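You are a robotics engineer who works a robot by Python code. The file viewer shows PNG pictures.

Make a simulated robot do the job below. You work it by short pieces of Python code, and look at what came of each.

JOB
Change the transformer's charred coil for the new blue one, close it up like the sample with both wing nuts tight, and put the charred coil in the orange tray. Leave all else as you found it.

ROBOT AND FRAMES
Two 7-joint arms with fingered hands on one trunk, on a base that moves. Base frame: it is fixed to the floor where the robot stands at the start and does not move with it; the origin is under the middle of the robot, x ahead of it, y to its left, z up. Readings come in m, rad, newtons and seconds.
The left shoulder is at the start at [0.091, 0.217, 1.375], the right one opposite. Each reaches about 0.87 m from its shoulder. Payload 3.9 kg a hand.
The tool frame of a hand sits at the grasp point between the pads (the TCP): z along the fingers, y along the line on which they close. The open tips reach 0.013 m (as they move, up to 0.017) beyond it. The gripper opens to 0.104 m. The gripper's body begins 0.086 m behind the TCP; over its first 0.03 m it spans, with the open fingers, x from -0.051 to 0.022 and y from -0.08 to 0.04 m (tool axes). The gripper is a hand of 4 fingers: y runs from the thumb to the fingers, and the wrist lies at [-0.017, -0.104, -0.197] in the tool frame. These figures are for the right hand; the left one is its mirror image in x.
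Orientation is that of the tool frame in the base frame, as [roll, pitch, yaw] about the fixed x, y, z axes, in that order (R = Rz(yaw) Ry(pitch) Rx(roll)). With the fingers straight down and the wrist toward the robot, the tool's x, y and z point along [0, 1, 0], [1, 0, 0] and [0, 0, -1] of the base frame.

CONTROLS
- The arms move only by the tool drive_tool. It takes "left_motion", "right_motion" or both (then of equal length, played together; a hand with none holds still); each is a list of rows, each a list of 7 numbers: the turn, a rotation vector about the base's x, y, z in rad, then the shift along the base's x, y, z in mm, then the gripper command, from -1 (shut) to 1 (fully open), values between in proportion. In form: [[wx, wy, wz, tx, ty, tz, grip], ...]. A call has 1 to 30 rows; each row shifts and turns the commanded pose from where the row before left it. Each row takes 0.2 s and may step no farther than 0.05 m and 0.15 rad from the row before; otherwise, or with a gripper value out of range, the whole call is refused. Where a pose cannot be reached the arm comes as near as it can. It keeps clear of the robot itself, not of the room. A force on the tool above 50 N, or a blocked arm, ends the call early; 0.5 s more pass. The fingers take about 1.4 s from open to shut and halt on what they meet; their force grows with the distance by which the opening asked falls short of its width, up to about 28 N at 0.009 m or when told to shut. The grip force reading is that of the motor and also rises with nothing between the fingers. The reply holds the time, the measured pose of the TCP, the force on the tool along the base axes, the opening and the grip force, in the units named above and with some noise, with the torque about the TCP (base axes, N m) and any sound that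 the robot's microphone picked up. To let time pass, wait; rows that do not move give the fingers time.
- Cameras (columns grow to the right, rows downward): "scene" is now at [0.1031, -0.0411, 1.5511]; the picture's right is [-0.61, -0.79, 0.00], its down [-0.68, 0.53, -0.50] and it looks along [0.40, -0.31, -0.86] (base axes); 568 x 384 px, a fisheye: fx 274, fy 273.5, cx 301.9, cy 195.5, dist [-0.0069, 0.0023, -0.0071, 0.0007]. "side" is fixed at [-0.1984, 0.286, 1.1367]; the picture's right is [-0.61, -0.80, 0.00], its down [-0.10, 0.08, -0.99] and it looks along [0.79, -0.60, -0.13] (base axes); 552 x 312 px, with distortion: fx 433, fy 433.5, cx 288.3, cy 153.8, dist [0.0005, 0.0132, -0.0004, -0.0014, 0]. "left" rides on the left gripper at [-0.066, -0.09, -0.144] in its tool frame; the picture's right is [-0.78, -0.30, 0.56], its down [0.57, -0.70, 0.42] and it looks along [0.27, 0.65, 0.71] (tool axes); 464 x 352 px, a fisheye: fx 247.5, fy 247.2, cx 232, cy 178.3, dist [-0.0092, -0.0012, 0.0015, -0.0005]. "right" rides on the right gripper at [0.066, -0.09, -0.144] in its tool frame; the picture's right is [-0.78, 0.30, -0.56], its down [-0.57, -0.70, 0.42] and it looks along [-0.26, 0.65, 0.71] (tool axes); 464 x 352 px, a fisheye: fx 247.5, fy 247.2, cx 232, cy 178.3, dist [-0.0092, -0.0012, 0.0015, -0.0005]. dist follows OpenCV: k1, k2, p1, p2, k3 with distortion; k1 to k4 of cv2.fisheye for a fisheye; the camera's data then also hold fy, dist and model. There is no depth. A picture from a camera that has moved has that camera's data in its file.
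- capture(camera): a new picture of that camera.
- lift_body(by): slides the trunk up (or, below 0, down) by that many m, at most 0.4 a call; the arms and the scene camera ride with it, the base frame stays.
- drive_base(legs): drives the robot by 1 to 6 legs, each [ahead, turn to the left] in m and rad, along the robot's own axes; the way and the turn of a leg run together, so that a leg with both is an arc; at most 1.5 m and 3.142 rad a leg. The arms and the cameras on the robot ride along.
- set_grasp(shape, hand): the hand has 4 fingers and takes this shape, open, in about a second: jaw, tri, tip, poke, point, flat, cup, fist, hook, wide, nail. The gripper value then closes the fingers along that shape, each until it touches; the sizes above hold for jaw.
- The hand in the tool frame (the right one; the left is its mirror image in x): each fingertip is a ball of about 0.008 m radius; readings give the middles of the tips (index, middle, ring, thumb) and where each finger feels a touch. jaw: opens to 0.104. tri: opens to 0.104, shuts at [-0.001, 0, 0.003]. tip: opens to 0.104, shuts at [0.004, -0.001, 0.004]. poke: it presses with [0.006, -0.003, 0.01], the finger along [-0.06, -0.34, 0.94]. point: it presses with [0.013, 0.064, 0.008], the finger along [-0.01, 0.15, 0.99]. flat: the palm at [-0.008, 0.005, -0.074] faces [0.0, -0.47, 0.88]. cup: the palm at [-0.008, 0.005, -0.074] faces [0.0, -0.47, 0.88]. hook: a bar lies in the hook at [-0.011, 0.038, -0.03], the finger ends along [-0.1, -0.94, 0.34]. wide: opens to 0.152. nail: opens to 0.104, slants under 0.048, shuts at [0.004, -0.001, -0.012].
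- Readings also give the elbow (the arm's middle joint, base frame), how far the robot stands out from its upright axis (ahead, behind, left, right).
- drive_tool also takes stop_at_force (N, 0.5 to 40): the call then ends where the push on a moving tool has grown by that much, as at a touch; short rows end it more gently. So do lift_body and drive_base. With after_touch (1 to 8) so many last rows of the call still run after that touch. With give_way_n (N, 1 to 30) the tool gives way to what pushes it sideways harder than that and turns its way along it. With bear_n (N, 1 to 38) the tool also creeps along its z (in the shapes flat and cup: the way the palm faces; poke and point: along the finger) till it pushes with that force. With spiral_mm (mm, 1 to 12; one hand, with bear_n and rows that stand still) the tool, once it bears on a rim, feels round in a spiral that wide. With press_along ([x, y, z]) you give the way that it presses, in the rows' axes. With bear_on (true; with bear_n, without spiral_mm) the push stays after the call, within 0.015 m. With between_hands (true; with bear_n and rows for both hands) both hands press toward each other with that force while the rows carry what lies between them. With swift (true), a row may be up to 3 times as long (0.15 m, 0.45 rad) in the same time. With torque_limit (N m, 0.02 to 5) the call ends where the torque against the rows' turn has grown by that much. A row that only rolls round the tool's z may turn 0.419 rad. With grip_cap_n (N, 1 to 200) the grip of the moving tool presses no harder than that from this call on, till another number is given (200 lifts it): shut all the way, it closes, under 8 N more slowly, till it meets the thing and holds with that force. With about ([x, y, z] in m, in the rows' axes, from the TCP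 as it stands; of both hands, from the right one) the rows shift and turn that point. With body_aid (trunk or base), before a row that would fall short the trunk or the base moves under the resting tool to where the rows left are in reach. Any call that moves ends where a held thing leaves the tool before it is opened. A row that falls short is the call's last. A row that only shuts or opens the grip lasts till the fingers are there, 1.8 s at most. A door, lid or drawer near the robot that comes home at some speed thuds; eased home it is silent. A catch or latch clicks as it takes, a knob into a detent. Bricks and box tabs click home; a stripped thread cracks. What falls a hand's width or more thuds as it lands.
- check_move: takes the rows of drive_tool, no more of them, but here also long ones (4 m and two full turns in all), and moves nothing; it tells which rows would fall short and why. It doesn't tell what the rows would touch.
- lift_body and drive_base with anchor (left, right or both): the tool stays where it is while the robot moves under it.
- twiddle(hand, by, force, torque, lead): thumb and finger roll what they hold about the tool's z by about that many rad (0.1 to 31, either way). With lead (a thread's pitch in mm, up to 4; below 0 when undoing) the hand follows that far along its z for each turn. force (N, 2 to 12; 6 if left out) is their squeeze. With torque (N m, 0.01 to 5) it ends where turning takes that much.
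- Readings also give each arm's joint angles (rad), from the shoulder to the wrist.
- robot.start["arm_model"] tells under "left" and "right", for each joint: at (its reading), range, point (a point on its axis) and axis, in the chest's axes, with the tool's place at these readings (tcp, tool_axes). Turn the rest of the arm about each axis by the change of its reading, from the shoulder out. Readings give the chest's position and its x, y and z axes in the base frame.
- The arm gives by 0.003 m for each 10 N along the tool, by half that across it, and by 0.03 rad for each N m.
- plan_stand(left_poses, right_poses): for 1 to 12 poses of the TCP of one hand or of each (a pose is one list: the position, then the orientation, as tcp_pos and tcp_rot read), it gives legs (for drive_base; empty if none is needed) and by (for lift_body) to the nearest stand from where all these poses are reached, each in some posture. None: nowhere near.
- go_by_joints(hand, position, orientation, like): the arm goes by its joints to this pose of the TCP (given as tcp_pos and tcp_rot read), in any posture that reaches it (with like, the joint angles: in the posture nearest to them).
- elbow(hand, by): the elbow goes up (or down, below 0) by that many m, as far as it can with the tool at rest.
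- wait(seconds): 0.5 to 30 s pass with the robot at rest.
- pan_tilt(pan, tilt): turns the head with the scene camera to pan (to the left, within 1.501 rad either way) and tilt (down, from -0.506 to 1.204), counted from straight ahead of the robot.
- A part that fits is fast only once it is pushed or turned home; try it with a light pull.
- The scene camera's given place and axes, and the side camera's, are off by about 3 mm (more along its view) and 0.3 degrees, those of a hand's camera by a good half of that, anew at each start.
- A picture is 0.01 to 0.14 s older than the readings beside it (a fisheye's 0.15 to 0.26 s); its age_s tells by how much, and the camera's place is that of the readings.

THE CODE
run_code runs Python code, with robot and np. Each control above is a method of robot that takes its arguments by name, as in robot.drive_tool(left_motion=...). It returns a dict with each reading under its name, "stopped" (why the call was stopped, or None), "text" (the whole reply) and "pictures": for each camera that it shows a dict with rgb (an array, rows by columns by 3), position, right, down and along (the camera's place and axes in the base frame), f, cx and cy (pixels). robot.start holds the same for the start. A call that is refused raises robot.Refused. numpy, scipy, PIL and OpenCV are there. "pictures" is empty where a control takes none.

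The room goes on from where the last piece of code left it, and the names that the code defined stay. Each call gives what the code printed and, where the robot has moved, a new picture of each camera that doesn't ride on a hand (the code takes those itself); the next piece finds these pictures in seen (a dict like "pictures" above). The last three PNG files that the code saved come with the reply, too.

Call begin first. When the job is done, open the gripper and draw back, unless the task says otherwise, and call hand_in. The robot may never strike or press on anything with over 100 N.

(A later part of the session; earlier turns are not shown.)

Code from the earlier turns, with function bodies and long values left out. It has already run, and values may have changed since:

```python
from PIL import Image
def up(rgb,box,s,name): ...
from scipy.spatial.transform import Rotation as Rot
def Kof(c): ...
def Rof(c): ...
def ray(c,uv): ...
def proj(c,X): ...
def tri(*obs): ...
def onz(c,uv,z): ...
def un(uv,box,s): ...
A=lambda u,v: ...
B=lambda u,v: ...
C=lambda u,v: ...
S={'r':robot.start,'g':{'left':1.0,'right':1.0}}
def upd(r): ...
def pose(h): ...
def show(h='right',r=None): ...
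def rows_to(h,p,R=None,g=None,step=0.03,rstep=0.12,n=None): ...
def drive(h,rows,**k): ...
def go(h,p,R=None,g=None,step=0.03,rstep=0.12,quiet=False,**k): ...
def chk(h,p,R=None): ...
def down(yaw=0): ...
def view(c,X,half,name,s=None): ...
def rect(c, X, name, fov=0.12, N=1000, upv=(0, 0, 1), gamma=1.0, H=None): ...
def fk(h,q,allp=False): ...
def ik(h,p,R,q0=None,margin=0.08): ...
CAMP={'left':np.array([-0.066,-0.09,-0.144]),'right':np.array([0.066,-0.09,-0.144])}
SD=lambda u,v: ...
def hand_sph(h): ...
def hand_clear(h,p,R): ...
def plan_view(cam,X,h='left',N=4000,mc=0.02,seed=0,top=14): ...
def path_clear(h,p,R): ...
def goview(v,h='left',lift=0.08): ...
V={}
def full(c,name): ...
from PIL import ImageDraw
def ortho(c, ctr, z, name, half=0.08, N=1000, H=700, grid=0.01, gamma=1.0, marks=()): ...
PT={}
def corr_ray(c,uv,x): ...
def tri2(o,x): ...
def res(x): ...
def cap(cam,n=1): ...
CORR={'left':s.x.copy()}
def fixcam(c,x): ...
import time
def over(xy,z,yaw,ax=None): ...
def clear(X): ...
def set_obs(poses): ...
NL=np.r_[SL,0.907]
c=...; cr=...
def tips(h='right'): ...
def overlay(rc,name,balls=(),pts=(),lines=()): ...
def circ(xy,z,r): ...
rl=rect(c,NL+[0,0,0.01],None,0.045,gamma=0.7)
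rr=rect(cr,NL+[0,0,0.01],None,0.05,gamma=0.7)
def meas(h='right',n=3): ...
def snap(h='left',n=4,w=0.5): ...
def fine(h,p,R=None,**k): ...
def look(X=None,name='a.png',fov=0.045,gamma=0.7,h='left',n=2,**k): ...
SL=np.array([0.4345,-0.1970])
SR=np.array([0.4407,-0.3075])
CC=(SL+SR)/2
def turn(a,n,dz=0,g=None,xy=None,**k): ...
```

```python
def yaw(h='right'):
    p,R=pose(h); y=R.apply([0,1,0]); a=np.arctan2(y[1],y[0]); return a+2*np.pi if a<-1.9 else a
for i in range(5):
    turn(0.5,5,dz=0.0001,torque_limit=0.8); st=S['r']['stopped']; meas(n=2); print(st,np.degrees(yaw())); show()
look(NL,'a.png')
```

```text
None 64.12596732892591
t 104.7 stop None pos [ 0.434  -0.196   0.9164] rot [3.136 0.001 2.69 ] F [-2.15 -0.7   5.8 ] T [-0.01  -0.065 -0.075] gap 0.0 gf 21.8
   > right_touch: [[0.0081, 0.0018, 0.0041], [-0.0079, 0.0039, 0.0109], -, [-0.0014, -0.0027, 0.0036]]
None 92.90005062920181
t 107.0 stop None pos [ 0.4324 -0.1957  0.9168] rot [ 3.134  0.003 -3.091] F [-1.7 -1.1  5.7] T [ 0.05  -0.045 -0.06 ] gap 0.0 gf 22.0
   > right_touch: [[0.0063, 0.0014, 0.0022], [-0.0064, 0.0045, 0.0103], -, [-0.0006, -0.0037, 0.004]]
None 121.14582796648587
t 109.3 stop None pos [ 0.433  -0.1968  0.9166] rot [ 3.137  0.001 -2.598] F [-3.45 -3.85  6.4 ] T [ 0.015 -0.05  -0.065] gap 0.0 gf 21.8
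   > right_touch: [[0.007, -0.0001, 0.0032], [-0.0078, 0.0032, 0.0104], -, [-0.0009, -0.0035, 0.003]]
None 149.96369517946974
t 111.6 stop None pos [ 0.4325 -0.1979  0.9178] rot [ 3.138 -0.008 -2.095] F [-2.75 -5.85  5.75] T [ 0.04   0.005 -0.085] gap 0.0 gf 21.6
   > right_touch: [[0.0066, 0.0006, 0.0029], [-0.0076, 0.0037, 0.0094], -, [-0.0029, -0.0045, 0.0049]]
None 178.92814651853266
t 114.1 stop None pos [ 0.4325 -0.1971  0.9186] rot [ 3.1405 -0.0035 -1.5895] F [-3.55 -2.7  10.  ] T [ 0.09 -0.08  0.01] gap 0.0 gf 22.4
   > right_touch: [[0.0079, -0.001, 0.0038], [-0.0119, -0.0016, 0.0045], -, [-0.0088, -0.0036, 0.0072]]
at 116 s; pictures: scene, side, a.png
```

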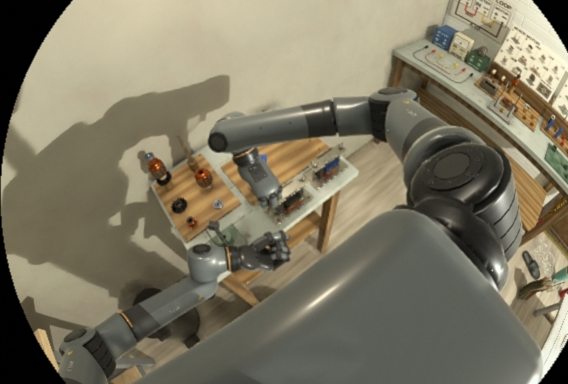

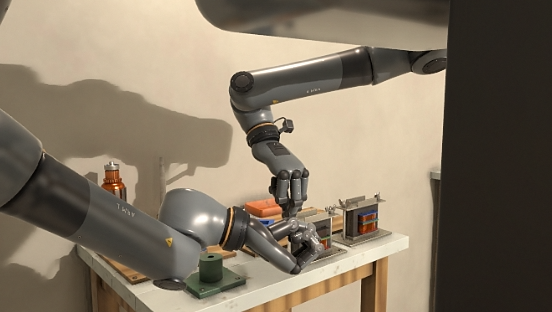

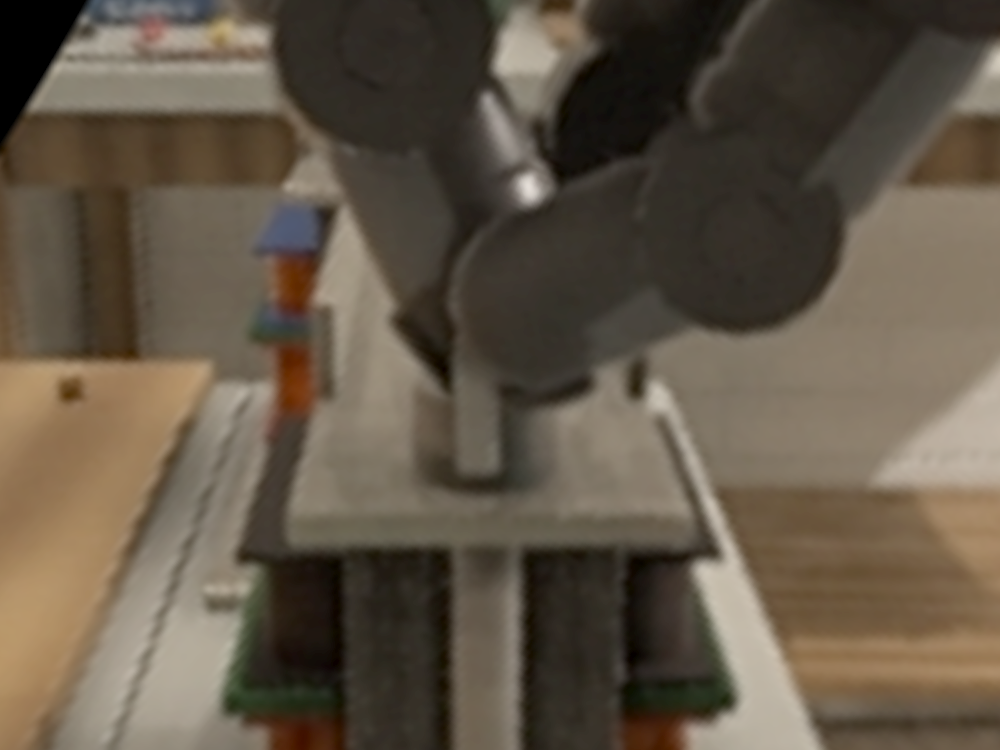

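```python
drive('right',[[0,0,0,0,0,0,-0.45]]*2); meas(n=2); show(); print(tips())
go('right',*over(SL,0.94,yaw()),quiet=True)
turn(-np.pi,8); meas(n=2); show()
rc=look(NL,'a.png',fov=0.025,n=4)
overlay(rc,'a.png',lines=[circ(SL,0.897,0.007),circ(SL,0.9045,0.007)])
rc0=rect(c,NL,None,0.025,gamma=0.7); overlay(rc0,'b.png',lines=[circ(SL,0.897,0.007),circ(SL,0.9045,0.007)])
```

```text
t 118.7 stop None pos [ 0.4334 -0.1951  0.9188] rot [ 3.138 -0.004 -1.59 ] F [0.15 0.   1.  ] T [-0.02  0.01  0.  ] gap 0.03 gf 0.1
[[ 0.411  -0.2037  0.915 ]
 [ 0.4115 -0.1834  0.9153]
 [ 0.4408 -0.1652  0.9729]
 [ 0.4561 -0.196   0.9159]]
t 122.3 stop None pos [ 0.4354 -0.1978  0.9346] rot [ 3.1405 -0.002   1.5535] F [ 0.05  0.65 -0.1 ] T [0.005 0.02  0.01 ] gap 0.03 gf 0.1
at 125 s; pictures: scene, side, a.png, b.png
```

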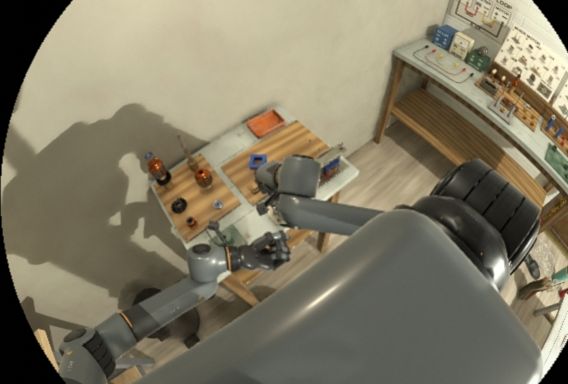

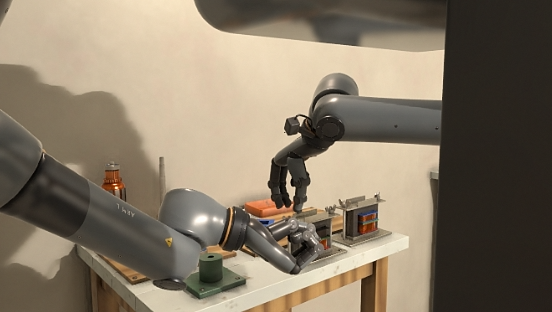

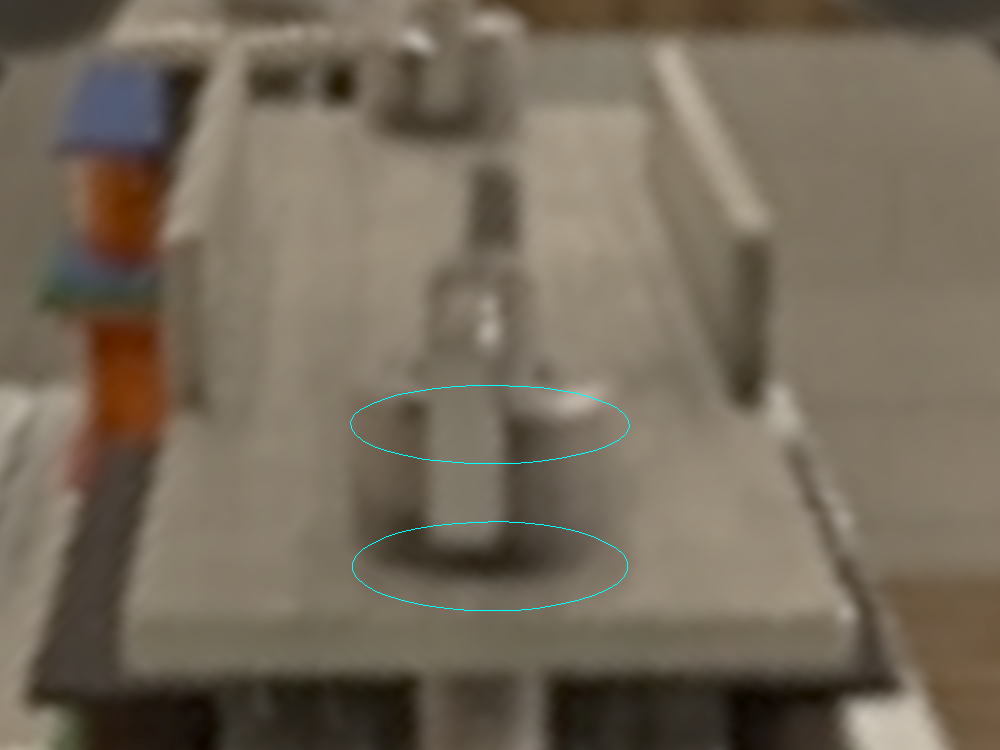

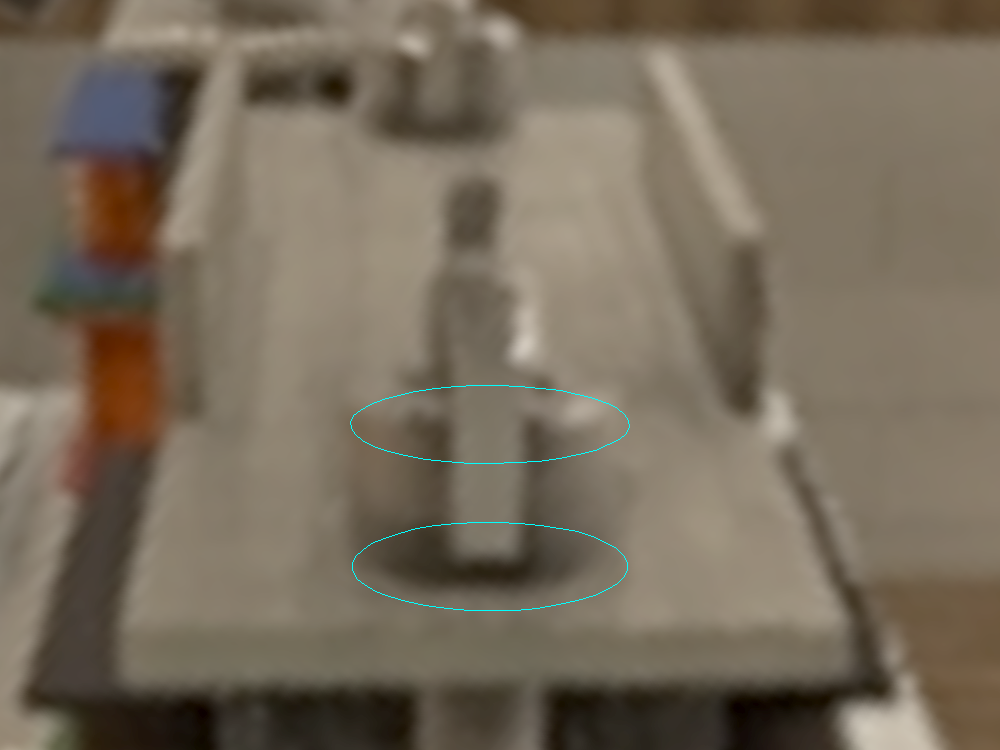

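```python
def pp(tag=''):
    p,R=pose('right'); print(tag,(p*1000).round(1),'yaw',round(np.degrees(yaw()),1),'tilt',(R.apply([0,0,1])[:2]*1000).round(0),'F',np.round(S['r']['right_contact_force'],1),'Tz',np.round(S['r']['right_ft_torque'][2],3),'gap',S['r']['right_finger_gap'],'gf',S['r']['right_gripper_force'],'chest z',S['r']['chest position'][2])
def sh(dx=0,dy=0,dz=0,n=1,g=None,h='right',**k):
    g=S['g'][h] if g is None else g
    return drive(h,[[0,0,0,dx/n,dy/n,dz/n,g]]*n,**k)
meas(); pp('start')
sh(dz=10,n=2); pp('up10'); meas(); pp(' settled')
for i in range(2):
    turn(np.pi/2,10); pp('turn'); meas(); pp(' settled')
turn(-np.pi,8); pp('back fast'); meas(); pp(' settled')
for d in ((1,0,0),(1,0,0),(-2,0,0),(0,1,0),(0,1,0),(0,-2,0)):
    sh(*d); meas(); pp(str(d))
```

```text
start [ 435.4 -198.2  934.5] yaw -1.3 tilt [1. 1.] F [-0.1  0.2 -0.6] Tz 0.033 gap 0.03 gf 0.1 chest z 1.3517
up10 [ 435.2 -199.3  943.7] yaw -1.3 tilt [1. 1.] F [ 0.   0.  -0.1] Tz 0.0 gap 0.03 gf 0.1 chest z 1.3517
 settled [ 435.3 -199.3  943.7] yaw -1.3 tilt [1. 1.] F [ 0.4 -0.4 -0. ] Tz -0.003 gap 0.03 gf 0.0 chest z 1.3517
turn [ 436.6 -198.8  944.5] yaw 89.2 tilt [2. 2.] F [-0.2  0.1 -0.2] Tz 0.0 gap 0.03 gf 0.1 chest z 1.3492
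 settled [ 436.3 -199.   944.5] yaw 88.8 tilt [-0. -1.] F [-0.4  0.3  0.1] Tz -0.01 gap 0.03 gf 0.1 chest z 1.3505
turn [ 437.2 -196.2  945.2] yaw 179.1 tilt [-3.  4.] F [-0.2 -0.3  1.1] Tz -0.05 gap 0.03 gf 0.0 chest z 1.3501
 settled [ 436.9 -196.5  945.3] yaw 178.8 tilt [-1.  2.] F [-0.  -0.2 -0.3] Tz 0.007 gap 0.03 gf 0.1 chest z 1.3506
back fast [ 436.4 -198.6  945.1] yaw -1.4 tilt [1. 1.] F [0.7 0.6 0. ] Tz 0.02 gap 0.03 gf 0.0 chest z 1.3509
 settled [ 435.6 -197.6  944.5] yaw -1.4 tilt [1. 1.] F [-0.   0.2 -0.1] Tz -0.003 gap 0.03 gf 0.2 chest z 1.3509
(1, 0, 0) [ 435.8 -197.4  944.4] yaw -1.3 tilt [3. 1.] F [-0.1  0.2 -0.1] Tz -0.003 gap 0.03 gf 0.0 chest z 1.3509
(1, 0, 0) [ 436.4 -197.1  944.2] yaw -1.3 tilt [3. 1.] F [-0.3 -0.  -0.1] Tz -0.013 gap 0.03 gf 0.0 chest z 1.3509
(-2, 0, 0) [ 436.4 -197.3  944.3] yaw -1.3 tilt [3. 1.] F [0.1 0.3 0.2] Tz 0.023 gap 0.03 gf 0.1 chest z 1.3509
(0, 1, 0) [ 435.3 -195.7  945.2] yaw -1.3 tilt [3. 1.] F [-0.2  0.  -0. ] Tz 0.0 gap 0.03 gf 0.1 chest z 1.3509
(0, 1, 0) [ 435.5 -196.1  944.8] yaw -1.3 tilt [1. 2.] F [-0.3  0.2 -0.4] Tz 0.013 gap 0.03 gf 0.1 chest z 1.3509
(0, -2, 0) [ 435.5 -196.6  945.8] yaw -1.3 tilt [1. 2.] F [-0.2  0.3 -0.3] Tz -0.007 gap 0.03 gf 0.1 chest z 1.3509
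at 153 s; pictures: scene, side
```

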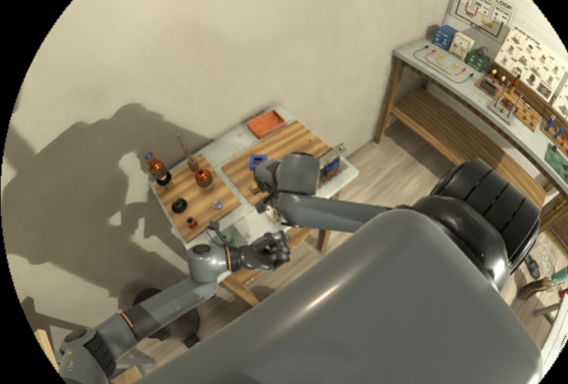

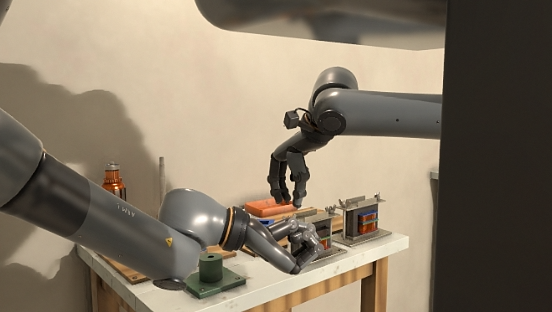

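```python
CMD={'right':[np.array([0.4359,-0.1976,0.9447]),down(np.radians(-1.3))]}
_drive=drive
def drive(h,rows,**k):
    r=_drive(h,rows,**k)
    if h in CMD:
        if r['stopped'] or 'out of reach' in r['text'] or 'bear_n' in k or 'give_way_n' in k:
            CMD[h]=list(pose(h))
            if r['stopped']: print('   STOP:',r['stopped'])
            if 'out of reach' in r['text']: print([l for l in r['text'].split('\n') if 'out of reach' in l])
        else:
            assert 'about' not in k
            for q in rows: CMD[h]=[CMD[h][0]+np.array(q[3:6])/1000,Rot.from_rotvec(q[:3])*CMD[h][1]]
    for l in r['text'].split('\n'):
        if 'sound' in l or 'heard' in l or 'microphone' in l: print('   SOUND',l)
    return r
def seq(way,h='right',**k):
    # way: list of (p,R,g,n) absolute commanded poses
    p0,R0=CMD[h]; rows=[]
    for p,R,g,n in way:
        p=p0 if p is None else np.array(p); R=R0 if R is None else R
        w=(R*R0.inv()).as_rotvec(); rows+=[list(w/n)+list((p-p0)*1000/n)+[g]]*n; p0,R0=p,R
    return drive(h,rows,**k)
def mv(p,R=None,g=None,step=0.025,rstep=0.12,h='right',**k):
    p0,R0=CMD[h]; R=R0 if R is None else R; p=p0 if p is None else np.array(p,float)
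    n=max(1,int(np.ceil(max(np.linalg.norm(p-p0)/step,(R*R0.inv()).magnitude()/rstep))))
    return seq([(p,R,S['g'][h] if g is None else g,n)],h,**k)
def arc(xy,z0,z1,y0,y1,g,n):
    return [(*over(xy,z0+(z1-z0)*t,y0+(y1-y0)*t),g,1) for t in np.linspace(0,1,n+1)[1:]]
GO=-0.6; GC=-0.93
def stroke(xy,z,y0,sgn=1,pitch=0.001,gc=GC,ang=np.pi,verbose=True,lift=0.02):
    # starts and ends above the nut at yaw y0, open
    r=seq([(*over(xy,z+lift,y0),GO,1)]); 
    r=seq([(*over(xy,z,y0),GO,4)],stop_at_force=5)
    if r['stopped']: pp('blocked'); return False
    seq([(None,None,gc,1)],grip_cap_n=8); 
    if verbose: pp(' grip')
    z1=z+sgn*pitch*ang/(2*np.pi)
    r=seq(arc(xy,z,z1,y0,y0+sgn*ang,gc,12)); pp(' turned')
    if r['stopped']: return False
    seq([(None,None,GO,1)])
    r=seq([(*over(xy,z1+lift,y0+sgn*ang),GO,3)]+arc(xy,z1+lift,z1+lift,y0+sgn*ang,y0,GO,9))
    return not r['stopped']
t0=time.time()
mv(*over(SL,0.935,0)); zL=0.9145; nL=1
for i in range(4):
    if not stroke(SL,zL,0): break
    zL+=0.0005; nL+=1
print(time.time()-t0)
rc=look(NL,'a.png',fov=0.025,n=3)
overlay(rc,'a.png',lines=[circ(SL,0.897,0.007),circ(SL,0.9045,0.007)])
```

```text
grip [ 434.6 -196.1  915.5] yaw 0.4 tilt [2. 2.] F [0.1 0.9 1. ] Tz 0.04 gap 0.005 gf 6.3 chest z 1.3509
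 turned [ 434.7 -197.8  916.6] yaw 180.2 tilt [1. 5.] F [ 0.8 -0.2  1.9] Tz -0.05 gap 0.0038 gf 0.8 chest z 1.3506
 grip [ 433.6 -195.7  914.6] yaw 0.3 tilt [5. 1.] F [0.9 0.3 0.7] Tz -0.05 gap 0.0087 gf 4.4 chest z 1.3506
 turned [ 433.1 -197.2  916.5] yaw 180.3 tilt [-3. -4.] F [0.3 1.  3.8] Tz -0.05 gap 0.0051 gf 6.0 chest z 1.352
 grip [ 434.5 -197.1  916.3] yaw 0.2 tilt [ 6. -2.] F [-0.6 -0.4  1.8] Tz -0.03 gap 0.0077 gf 5.6 chest z 1.3513
 turned [ 436.2 -198.2  917.6] yaw 180.6 tilt [1. 4.] F [ 1.9 -0.1  4.4] Tz -0.05 gap 0.0044 gf 4.1 chest z 1.3509
 grip [ 434.4 -196.6  914.3] yaw -0.0 tilt [ 4. -2.] F [ 0.8 -0.3  1. ] Tz 0.01 gap 0.0107 gf 4.1 chest z 1.3506
 turned [ 434.9 -198.9  917. ] yaw 180.4 tilt [-9. -1.] F [-0.1  1.   3.4] Tz -0.01 gap 0.0049 gf 6.3 chest z 1.3497
43.387428998947144
at 199 s; pictures: scene, side, a.png
```

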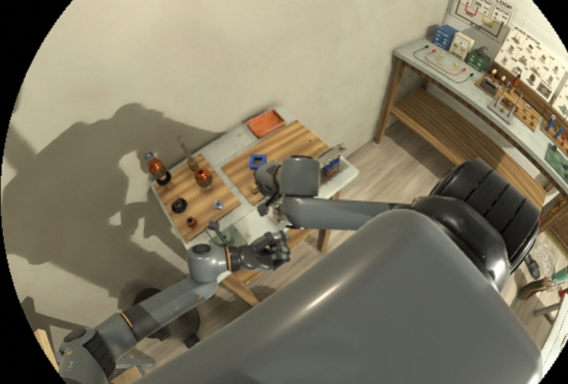

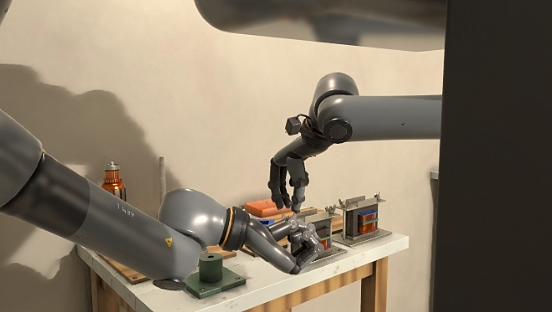

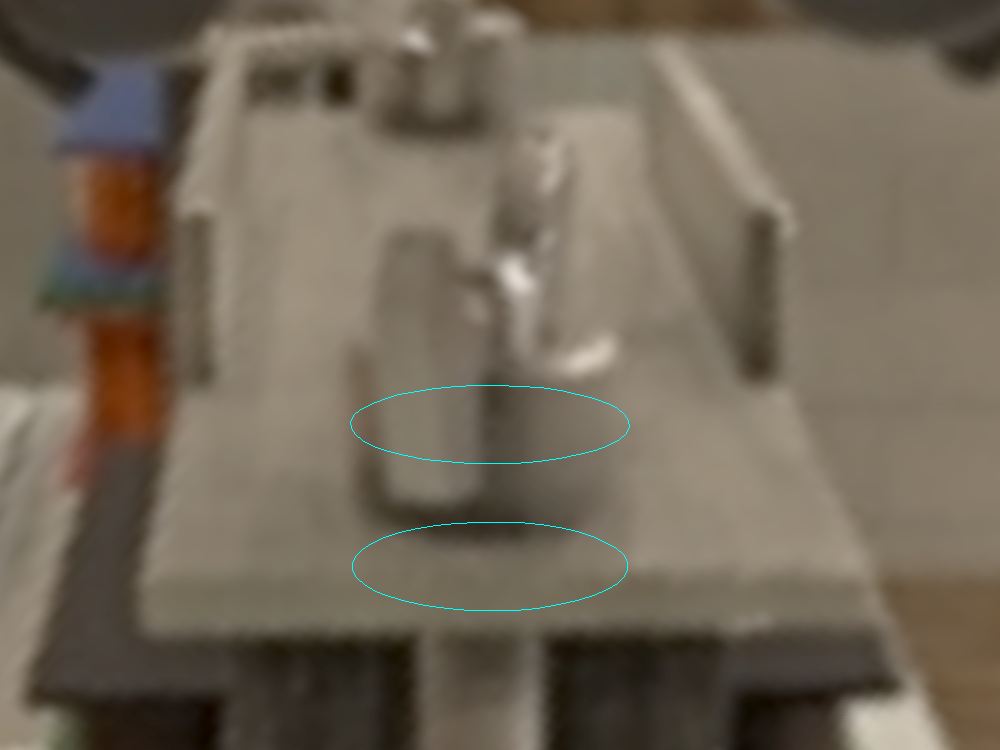

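```python
mv(*over(SL,0.945,0)); mv(*over(SR,0.945,np.radians(4)))
print(robot.check_move(right_motion=[[0,0,0,0,0,-30,GO]]+[[0,0,np.pi/24*1.1,0,0,0,GO]]*24)['text'])
NR=np.r_[SR,0.907]
mv(*over(SR,0.935,np.radians(4)))
seq([(*over(SR,0.9145,np.radians(4)),GO,5)],stop_at_force=4); meas(n=2); pp('down')
seq([(None,None,GC,1)],grip_cap_n=10); meas(n=2); show(); print(tips())
rc=look(NR,'a.png',fov=0.04); rr=look(NR,'b.png',fov=0.04,h='right')
```

```text
every row is in reach
right fingertips at the last pose, as now bent (base frame): [[0.426, -0.321, 0.91], [0.419, -0.303, 0.91], [0.435, -0.276, 0.968], [0.458, -0.3, 0.911]]
down [ 440.5 -307.4  912.9] yaw 3.9 tilt [0. 2.] F [0.1 0.4 0.2] Tz -0.01 gap 0.0193 gf 0.1 chest z 1.3495
t 206.3 stop None pos [ 0.442  -0.3066  0.9139] rot [ 3.141 -0.002  1.638] F [-0.1   0.35  1.7 ] T [ 0.005  0.005 -0.01 ] gap 0.0065 gf 4.9
   > right_touch: [[0.0053, 0.0037, 0.0046], [-0.0078, 0.005, 0.0063], -, [-0.0026, -0.0053, 0.0069]]
[[ 0.4504 -0.2987  0.9095]
 [ 0.4528 -0.3169  0.9111]
 [ 0.4376 -0.3375  0.9747]
 [ 0.4323 -0.3072  0.9115]]
at 209 s; pictures: scene, side, a.png, b.png
```

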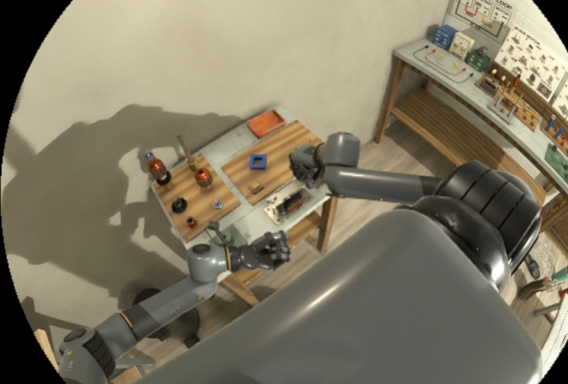

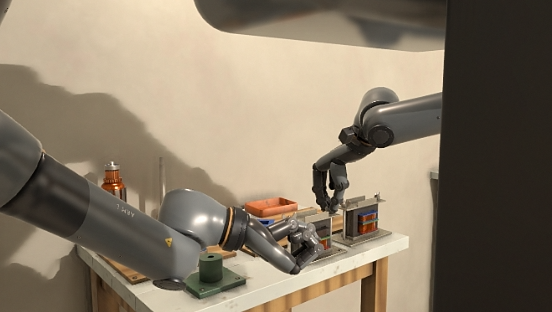

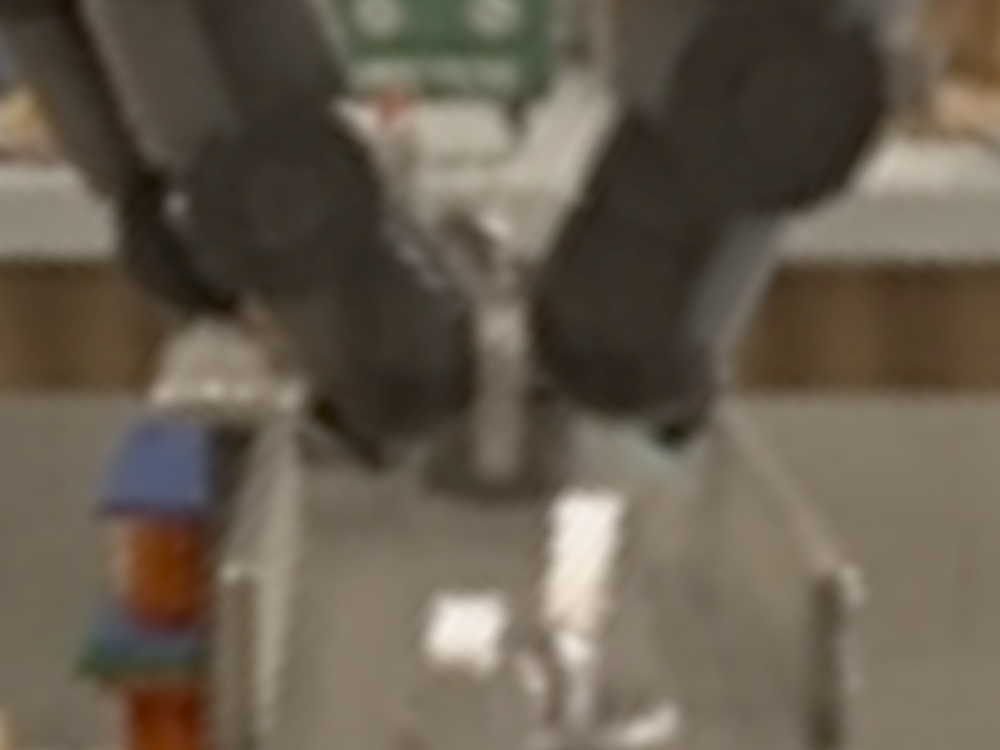

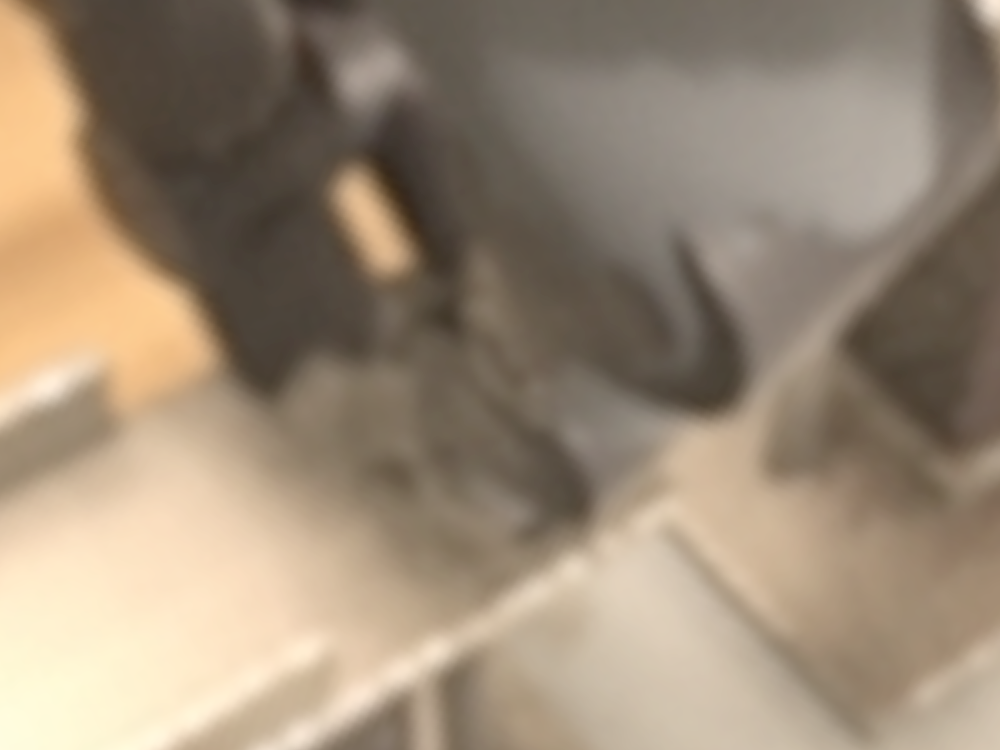

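```python
y0=np.radians(4)
for i in range(6):
    seq(arc(SR,0.9145,0.9145,y0+i*np.pi/6,y0+(i+1)*np.pi/6,GC,4)); meas(n=2); pp()
seq([(None,None,GO,1)])
seq([(*over(SR,0.936,y0+np.pi),GO,3)]+arc(SR,0.936,0.936,y0+np.pi,y0,GO,9))
rc=look(NR,'a.png',fov=0.04)
```

```text
[ 439.6 -306.2  915.7] yaw 34.2 tilt [-2. -1.] F [-0.  -0.5  2.9] Tz -0.01 gap 0.0028 gf 3.0 chest z 1.3502
 [ 439.6 -308.5  914. ] yaw 64.3 tilt [ 7. -0.] F [ 0.2 -0.   3. ] Tz -0.02 gap 0.0057 gf 6.0 chest z 1.3494
 [ 439.6 -308.9  914.3] yaw 94.2 tilt [1. 6.] F [-1.2 -1.1  3.6] Tz -0.025 gap 0.0044 gf 3.1 chest z 1.3494
 [ 439.7 -309.2  915.9] yaw 124.4 tilt [3. 5.] F [ 0.4 -1.4  4.5] Tz -0.025 gap 0.0045 gf 1.2 chest z 1.3497
 [ 440.4 -309.3  915.5] yaw 154.1 tilt [-4.  4.] F [-0.2 -1.8  3.8] Tz -0.03 gap 0.0049 gf 3.8 chest z 1.3497
 [ 441.2 -309.4  914.5] yaw 184.2 tilt [-2.  8.] F [ 1.  -1.1  4.6] Tz -0.04 gap 0.0032 gf 0.8 chest z 1.3523
at 229 s; pictures: scene, side, a.png
```

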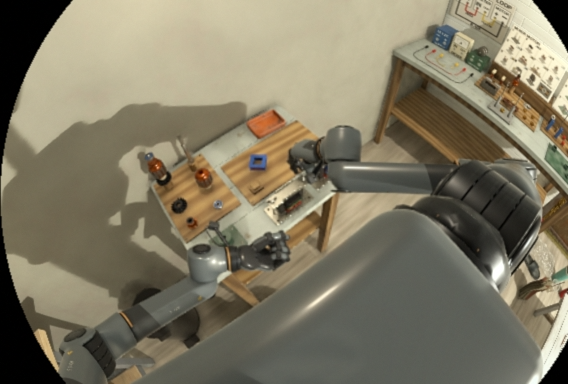

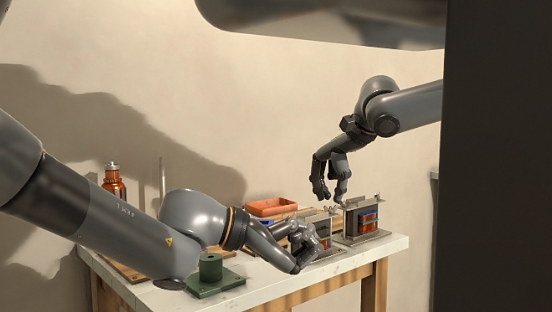

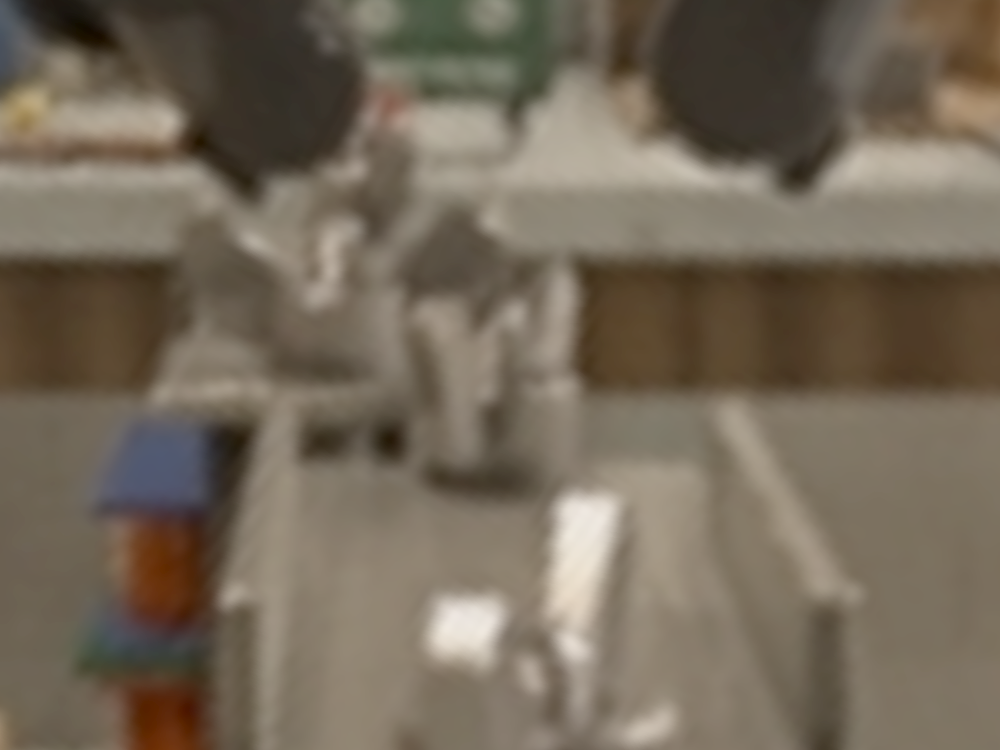

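```python
D=np.radians
zR=0.9145; nR=1
for i in range(8):
    if not stroke(SR,zR,D(-8),ang=D(198),pitch=0.0009,verbose=False): break
    zR+=0.0005; nR+=1
rc=look(NR,'a.png',fov=0.04)
c=snap(); rect(c,NL,'b.png',0.025,gamma=0.7); print(nR,zR)
```

```text
turned [ 441.4 -309.8  915.1] yaw 190.0 tilt [2. 4.] F [ 1.1 -0.2  6.6] Tz -0.03 gap 0.003 gf 3.1 chest z 1.3522
 turned [ 442.2 -309.8  916. ] yaw 190.1 tilt [6. 1.] F [ 2.1 -1.6  3.9] Tz -0.05 gap 0.0065 gf 4.3 chest z 1.3512
 turned [ 441.1 -308.9  916.8] yaw 190.1 tilt [5. 1.] F [ 1.1 -1.1  7.2] Tz -0.02 gap 0.005 gf 6.5 chest z 1.353
 turned [ 441.7 -308.8  915.7] yaw 190.1 tilt [2. 6.] F [ 1.3 -2.3  4.3] Tz -0.04 gap 0.0052 gf 5.3 chest z 1.3528
 turned [ 442.5 -310.4  916.2] yaw 189.9 tilt [2. 9.] F [ 2.9 -3.3  4.4] Tz -0.04 gap 0.0035 gf 5.3 chest z 1.35
 turned [ 441.8 -312.   915.3] yaw 190.4 tilt [1. 2.] F [ 2.4 -4.2  4. ] Tz -0.02 gap 0.0064 gf 4.8 chest z 1.3523
 turned [ 442.6 -310.5  915.1] yaw 190.0 tilt [2. 9.] F [ 4.9 -4.   2.1] Tz -0.01 gap 0.0072 gf 7.9 chest z 1.3549
 turned [ 443.9 -309.3  914. ] yaw 190.1 tilt [2. 8.] F [ 4.8 -3.4 -0.6] Tz 0.02 gap 0.0075 gf 8.1 chest z 1.3574
9 0.9184999999999995
at 331 s; pictures: scene, side, a.png, b.png
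```

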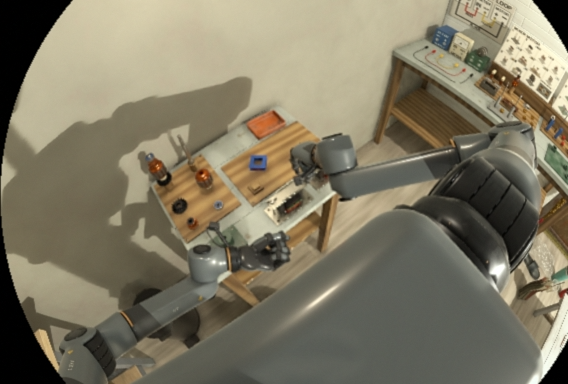

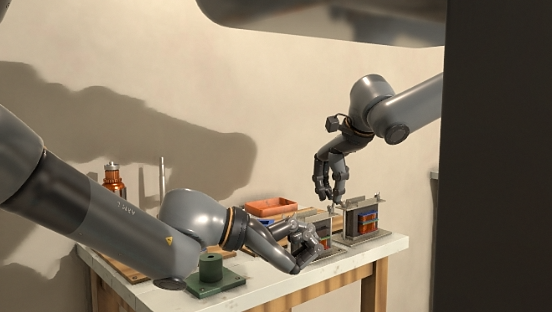

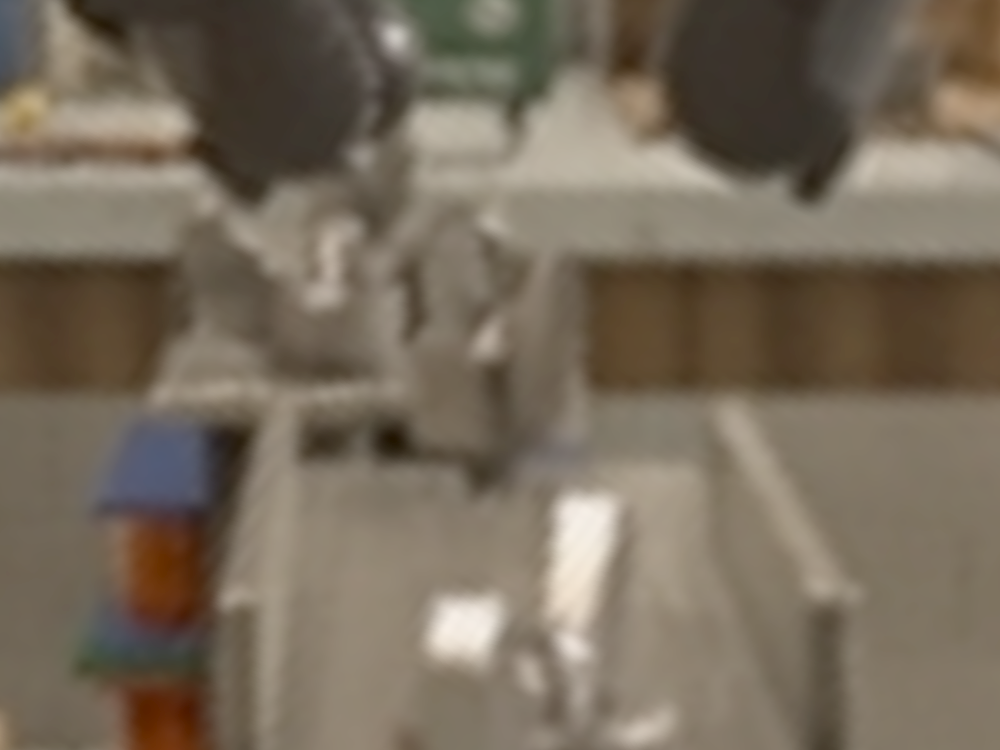

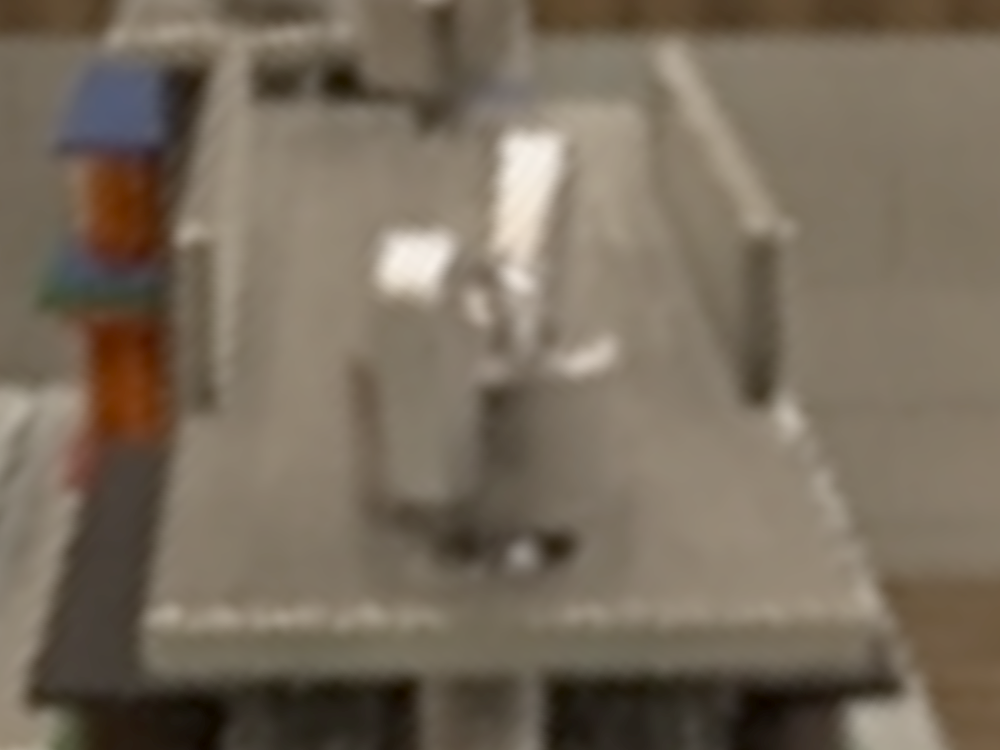

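```python
meas(); pp(); print(CMD['right'][0]*1000, S['r']['right_joint angles'],S['r']['right_elbow'])
sh(dz=10,n=2); meas(n=2); pp(); sh(dz=-10,n=2); meas(n=2); pp(); print(S['r']['text'])
```

```text
[ 439.2 -306.8  935. ] yaw -7.8 tilt [-0. -6.] F [-0.1 -0.4 -0.4] Tz 0.007 gap 0.0204 gf 0.0 chest z 1.3537
[ 440.8392 -306.5097  938.495 ] [-0.07, 1.351, -0.761, 2.183, 0.096, -0.853, 1.433] [0.0796, -0.4991, 1.27]
 [ 438.8 -306.6  945.2] yaw -7.8 tilt [-0. -6.] F [ 0.1 -0.6 -0.2] Tz 0.005 gap 0.0204 gf 0.2 chest z 1.3537
 [ 439.4 -306.   934.5] yaw -7.8 tilt [-0. -6.] F [ 0.  -0.1 -0. ] Tz -0.01 gap 0.0204 gf 0.1 chest z 1.3537
time: 336.0
left_tcp_pos: [0.3065, -0.1716, 0.9269]
left_tcp_rot: [-1.234, -0.206, 2.798]
left_contact_force: [-0.2, -0.2, 0.6]
left_mean force: [0.24, 0.42, -0.11]
left_ft_torque: [0.0, -0.01, -0.01]
left_finger_gap: 0.0001
left_gripper_force: 0.1
left_shape: fist
left_fingertips: [[-0.0075, -0.0046, -0.0564], [0.0111, -0.0069, -0.0563], [0.0306, -0.0099, -0.0619], [-0.0216, 0.0155, -0.0188]]
left_joint angles: [0.668, 0.478, -1.655, 1.337, -0.393, 0.668, -2.063]
left_elbow: [0.2574, 0.3112, 1.146]
right_tcp_pos: [0.4394, -0.306, 0.9345]
right_tcp_rot: [3.141, 0.006, 1.434]
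right_contact_force: [0.1, -0.2, 0.0]
right_mean force: [0.0, -0.12, 0.1]
right_ft_torque: [0.02, 0.01, -0.03]
right_finger_gap: 0.0204
right_gripper_force: 0.1
right_shape: tri
right_fingertips: [[0.0079, 0.0181, 0.0046], [-0.011, 0.0183, 0.0036], [-0.0299, -0.007, -0.0543], [0.0003, -0.0188, 0.0034]]
right_joint angles: [-0.073, 1.349, -0.757, 2.183, 0.098, -0.855, 1.429]
right_elbow: [0.0761, -0.504, 1.2695]
trunk travel left (down, up): [-0.809, 0.131]
robot x, y, heading: [0.0019, 0.0012, -0.002]
stands out: [0.496, 0.235, 0.386, 0.575]
chest position: [-0.0005, 0.0002, 1.3537]
chest axes: [[1.0, 0.0, -0.0001], [0.0, 1.0, 0.0001], [0.0001, -0.0001, 1.0]]
head pan, tilt: [-0.658, 1.042]
at 336 s; pictures: scene, side
```

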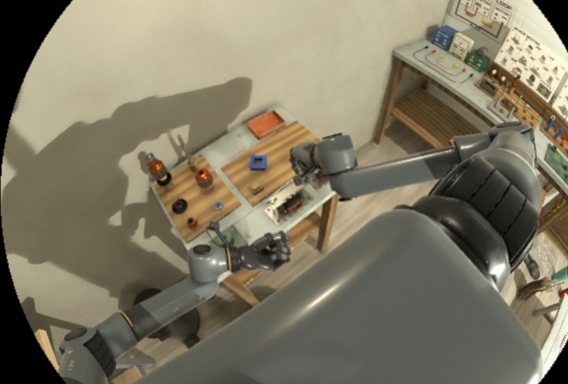

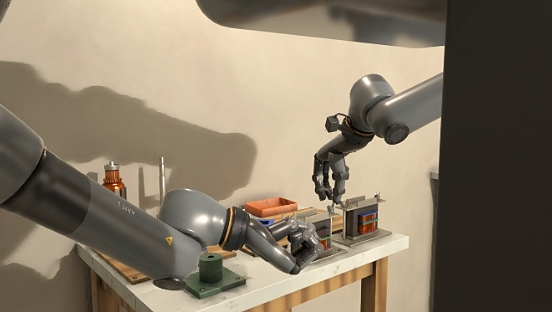

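```python
def sync(gain=1.0,n=2,h='right'):
    meas(h,n); p,R=pose(h); p0,R0=CMD[h]
    CMD[h]=[p0+gain*(p-p0),Rot.from_rotvec(gain*(R*R0.inv()).as_rotvec())*R0]; return (p-p0)*1000
print(sync())
set_obs([over(xy,0.905,y) for xy in (SL,SR,CC) for y in np.radians([-20,0,45,90,135,180,200])])
for k,cam in {'f1':[0.31,-0.20,0.93],'f2':[0.30,-0.25,0.92],'f3':[0.32,-0.17,0.93],'f4':[0.31,-0.27,0.93]}.items():
    print(k); V[k]=plan_view(cam,np.r_[CC,0.905],N=2000)
    if V[k]: print(path_clear('left',*V[k][:2])); chk('left',*V[k][:2])
```

```text
[-1.4392  0.5097 -3.995 ]
f1
f2
f3
f4
at 337 s; pictures: scene, side
```

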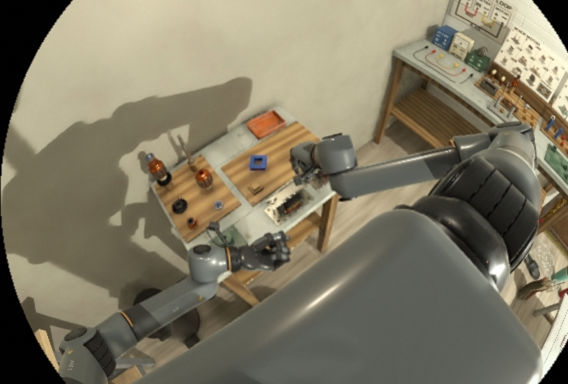

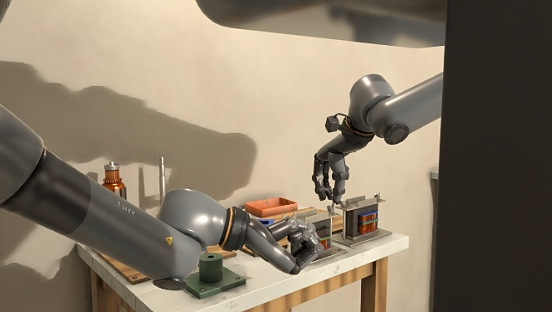

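```python
pL0,RL0=V['w2'][0].copy(),V['w2'][1]
def watch(cam,ang,pitch=0.0):
    R=Rot.from_euler('z',D(ang))*Rot.from_euler('x',D(pitch))*RL0
    return np.array(cam)-R.apply(CAMP['left']),R
for cam,ang in [([0.36,-0.13,0.935],32),([0.34,-0.16,0.93],45),([0.33,-0.19,0.93],55),([0.35,-0.15,0.93],38)]:
    p,R=watch(cam,ang); q,e=ik('left',p,R); print(cam,ang,p,hand_clear('left',p,R),path_clear('left',p,R),e,q); chk('left',p,R)
```

```text
[0.36, -0.13, 0.935] 32 [ 0.3255 -0.3074  0.912 ] 0.003864208133388662 0.003864208133388662 4.7040564427234616e-05 [ 0.2229  0.0318 -1.3613  1.1513 -0.4644  0.1299 -2.2559]
every row is in reach
left fingertips at the last pose, as now bent (base frame): [[0.319, -0.253, 0.897], [0.301, -0.257, 0.903], [0.282, -0.255, 0.908], [0.339, -0.292, 0.887]]
[0.34, -0.16, 0.93] 45 [ 0.3463 -0.3406  0.907 ] 0.0085370130239013 0.004921925583553262 0.00012275367949734662 [-0.0574 -0.2854 -1.0806  0.9378 -0.5429  0.1026 -2.592 ]
left hand would fall short: row 6 (row 6: the arm would meet the robot's body; short by 0.023 m and 0.105 rad; another posture of the arm reaches the last pose; with body_aid the robot looks for a place from which the rows are in reach)
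left fingertips at the last pose, as now bent (base frame): [[0.327, -0.29, 0.892], [0.311, -0.297, 0.898], [0.292, -0.3, 0.903], [0.355, -0.322, 0.882]]
[0.33, -0.19, 0.93] 55 [ 0.3675 -0.3668  0.907 ] 0.0011130605836199778 0.00030079542854782176 0.000318030118510374 [ 0.6724 -0.3214 -1.8538  0.6085 -1.2933 -0.5354 -0.486 ]
left hand would fall short: row 6, 7 (row 6: the arm would meet the robot's body; short by 0.025 m and 0.122 rad; the last pose is in reach with the trunk moved by -0.1 m; with body_aid the robot looks for a place from which the rows are in reach)
left fingertips at the last pose, as now bent (base frame): [[0.34, -0.32, 0.892], [0.325, -0.33, 0.898], [0.307, -0.336, 0.903], [0.373, -0.347, 0.882]]
[0.35, -0.15, 0.93] 38 [ 0.3342 -0.33    0.907 ] 0.0035204960469414556 0.0017227536280074382 7.8165416840681e-05 [ 0.0963 -0.1271 -1.2411  1.0258 -0.4988  0.1096 -2.3967]
left hand would fall short: row 5 (row 5: the arm would meet the robot's body; short by 0.006 m and 0.017 rad; another posture of the arm reaches the last pose; with body_aid the robot looks for a place from which the rows are in reach)
left fingertips at the last pose, as now bent (base frame): [[0.322, -0.277, 0.892], [0.304, -0.282, 0.898], [0.285, -0.283, 0.903], [0.346, -0.313, 0.882]]
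at 337 s; pictures: scene, side
```

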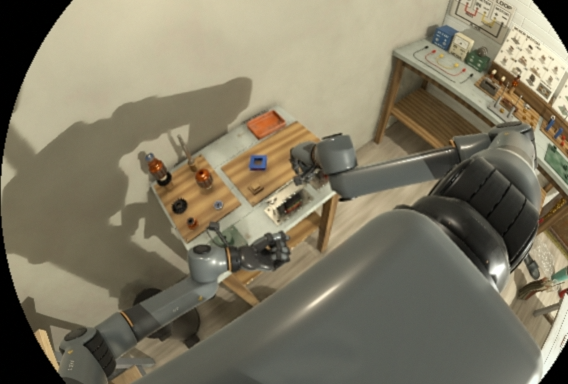

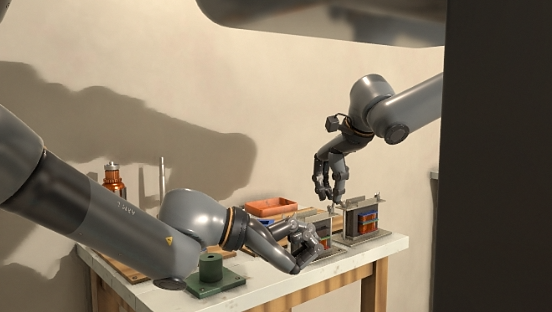

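```python
W1=watch([0.355,-0.12,0.928],32); print(hand_clear('left',*W1)); go('left',*W1)
c=snap(); full(c,'c.png')
def nutview(xy,name,c=None,fov=0.025,zs=(0.897,0.902,0.907,0.912,0.917,0.922),zc=0.91):
    c=c or snap(n=3); rc=rect(c,np.r_[xy,zc],None,fov,gamma=0.7)
    im=Image.fromarray(rc['rgb']); d=ImageDraw.Draw(im)
    for z in zs:
        for sgn in (-1,1):
            a=proj(rc,np.r_[xy,z]+sgn*rc['right']*0.018); b=proj(rc,np.r_[xy,z]+sgn*rc['right']*0.021); d.line([tuple(a),tuple(b)],fill='cyan'); d.text((b[0],b[1]-12),'%.0f'%(z*1000),fill='cyan')
        u,v=proj(rc,np.r_[xy,z]); d.ellipse([u-2,v-2,u+2,v+2],fill='magenta')
    im.save(name); return rc
nutview(SL,'a.png',c); nutview(SR,'b.png',c)
```

```text
0.014775558184512268
t 339.2 stop None pos [ 0.3198 -0.2984  0.905 ] rot [-1.235 -0.208 -2.919] F [-0.1, -0.3, -0.3] T [-0.01, 0.02, -0.04] gap 0.0001 gf 0.2
   > left joints allow a turn about the tool's z of: [0.349, -1.047]
at 342 s; pictures: scene, side, c.png, a.png, b.png
```

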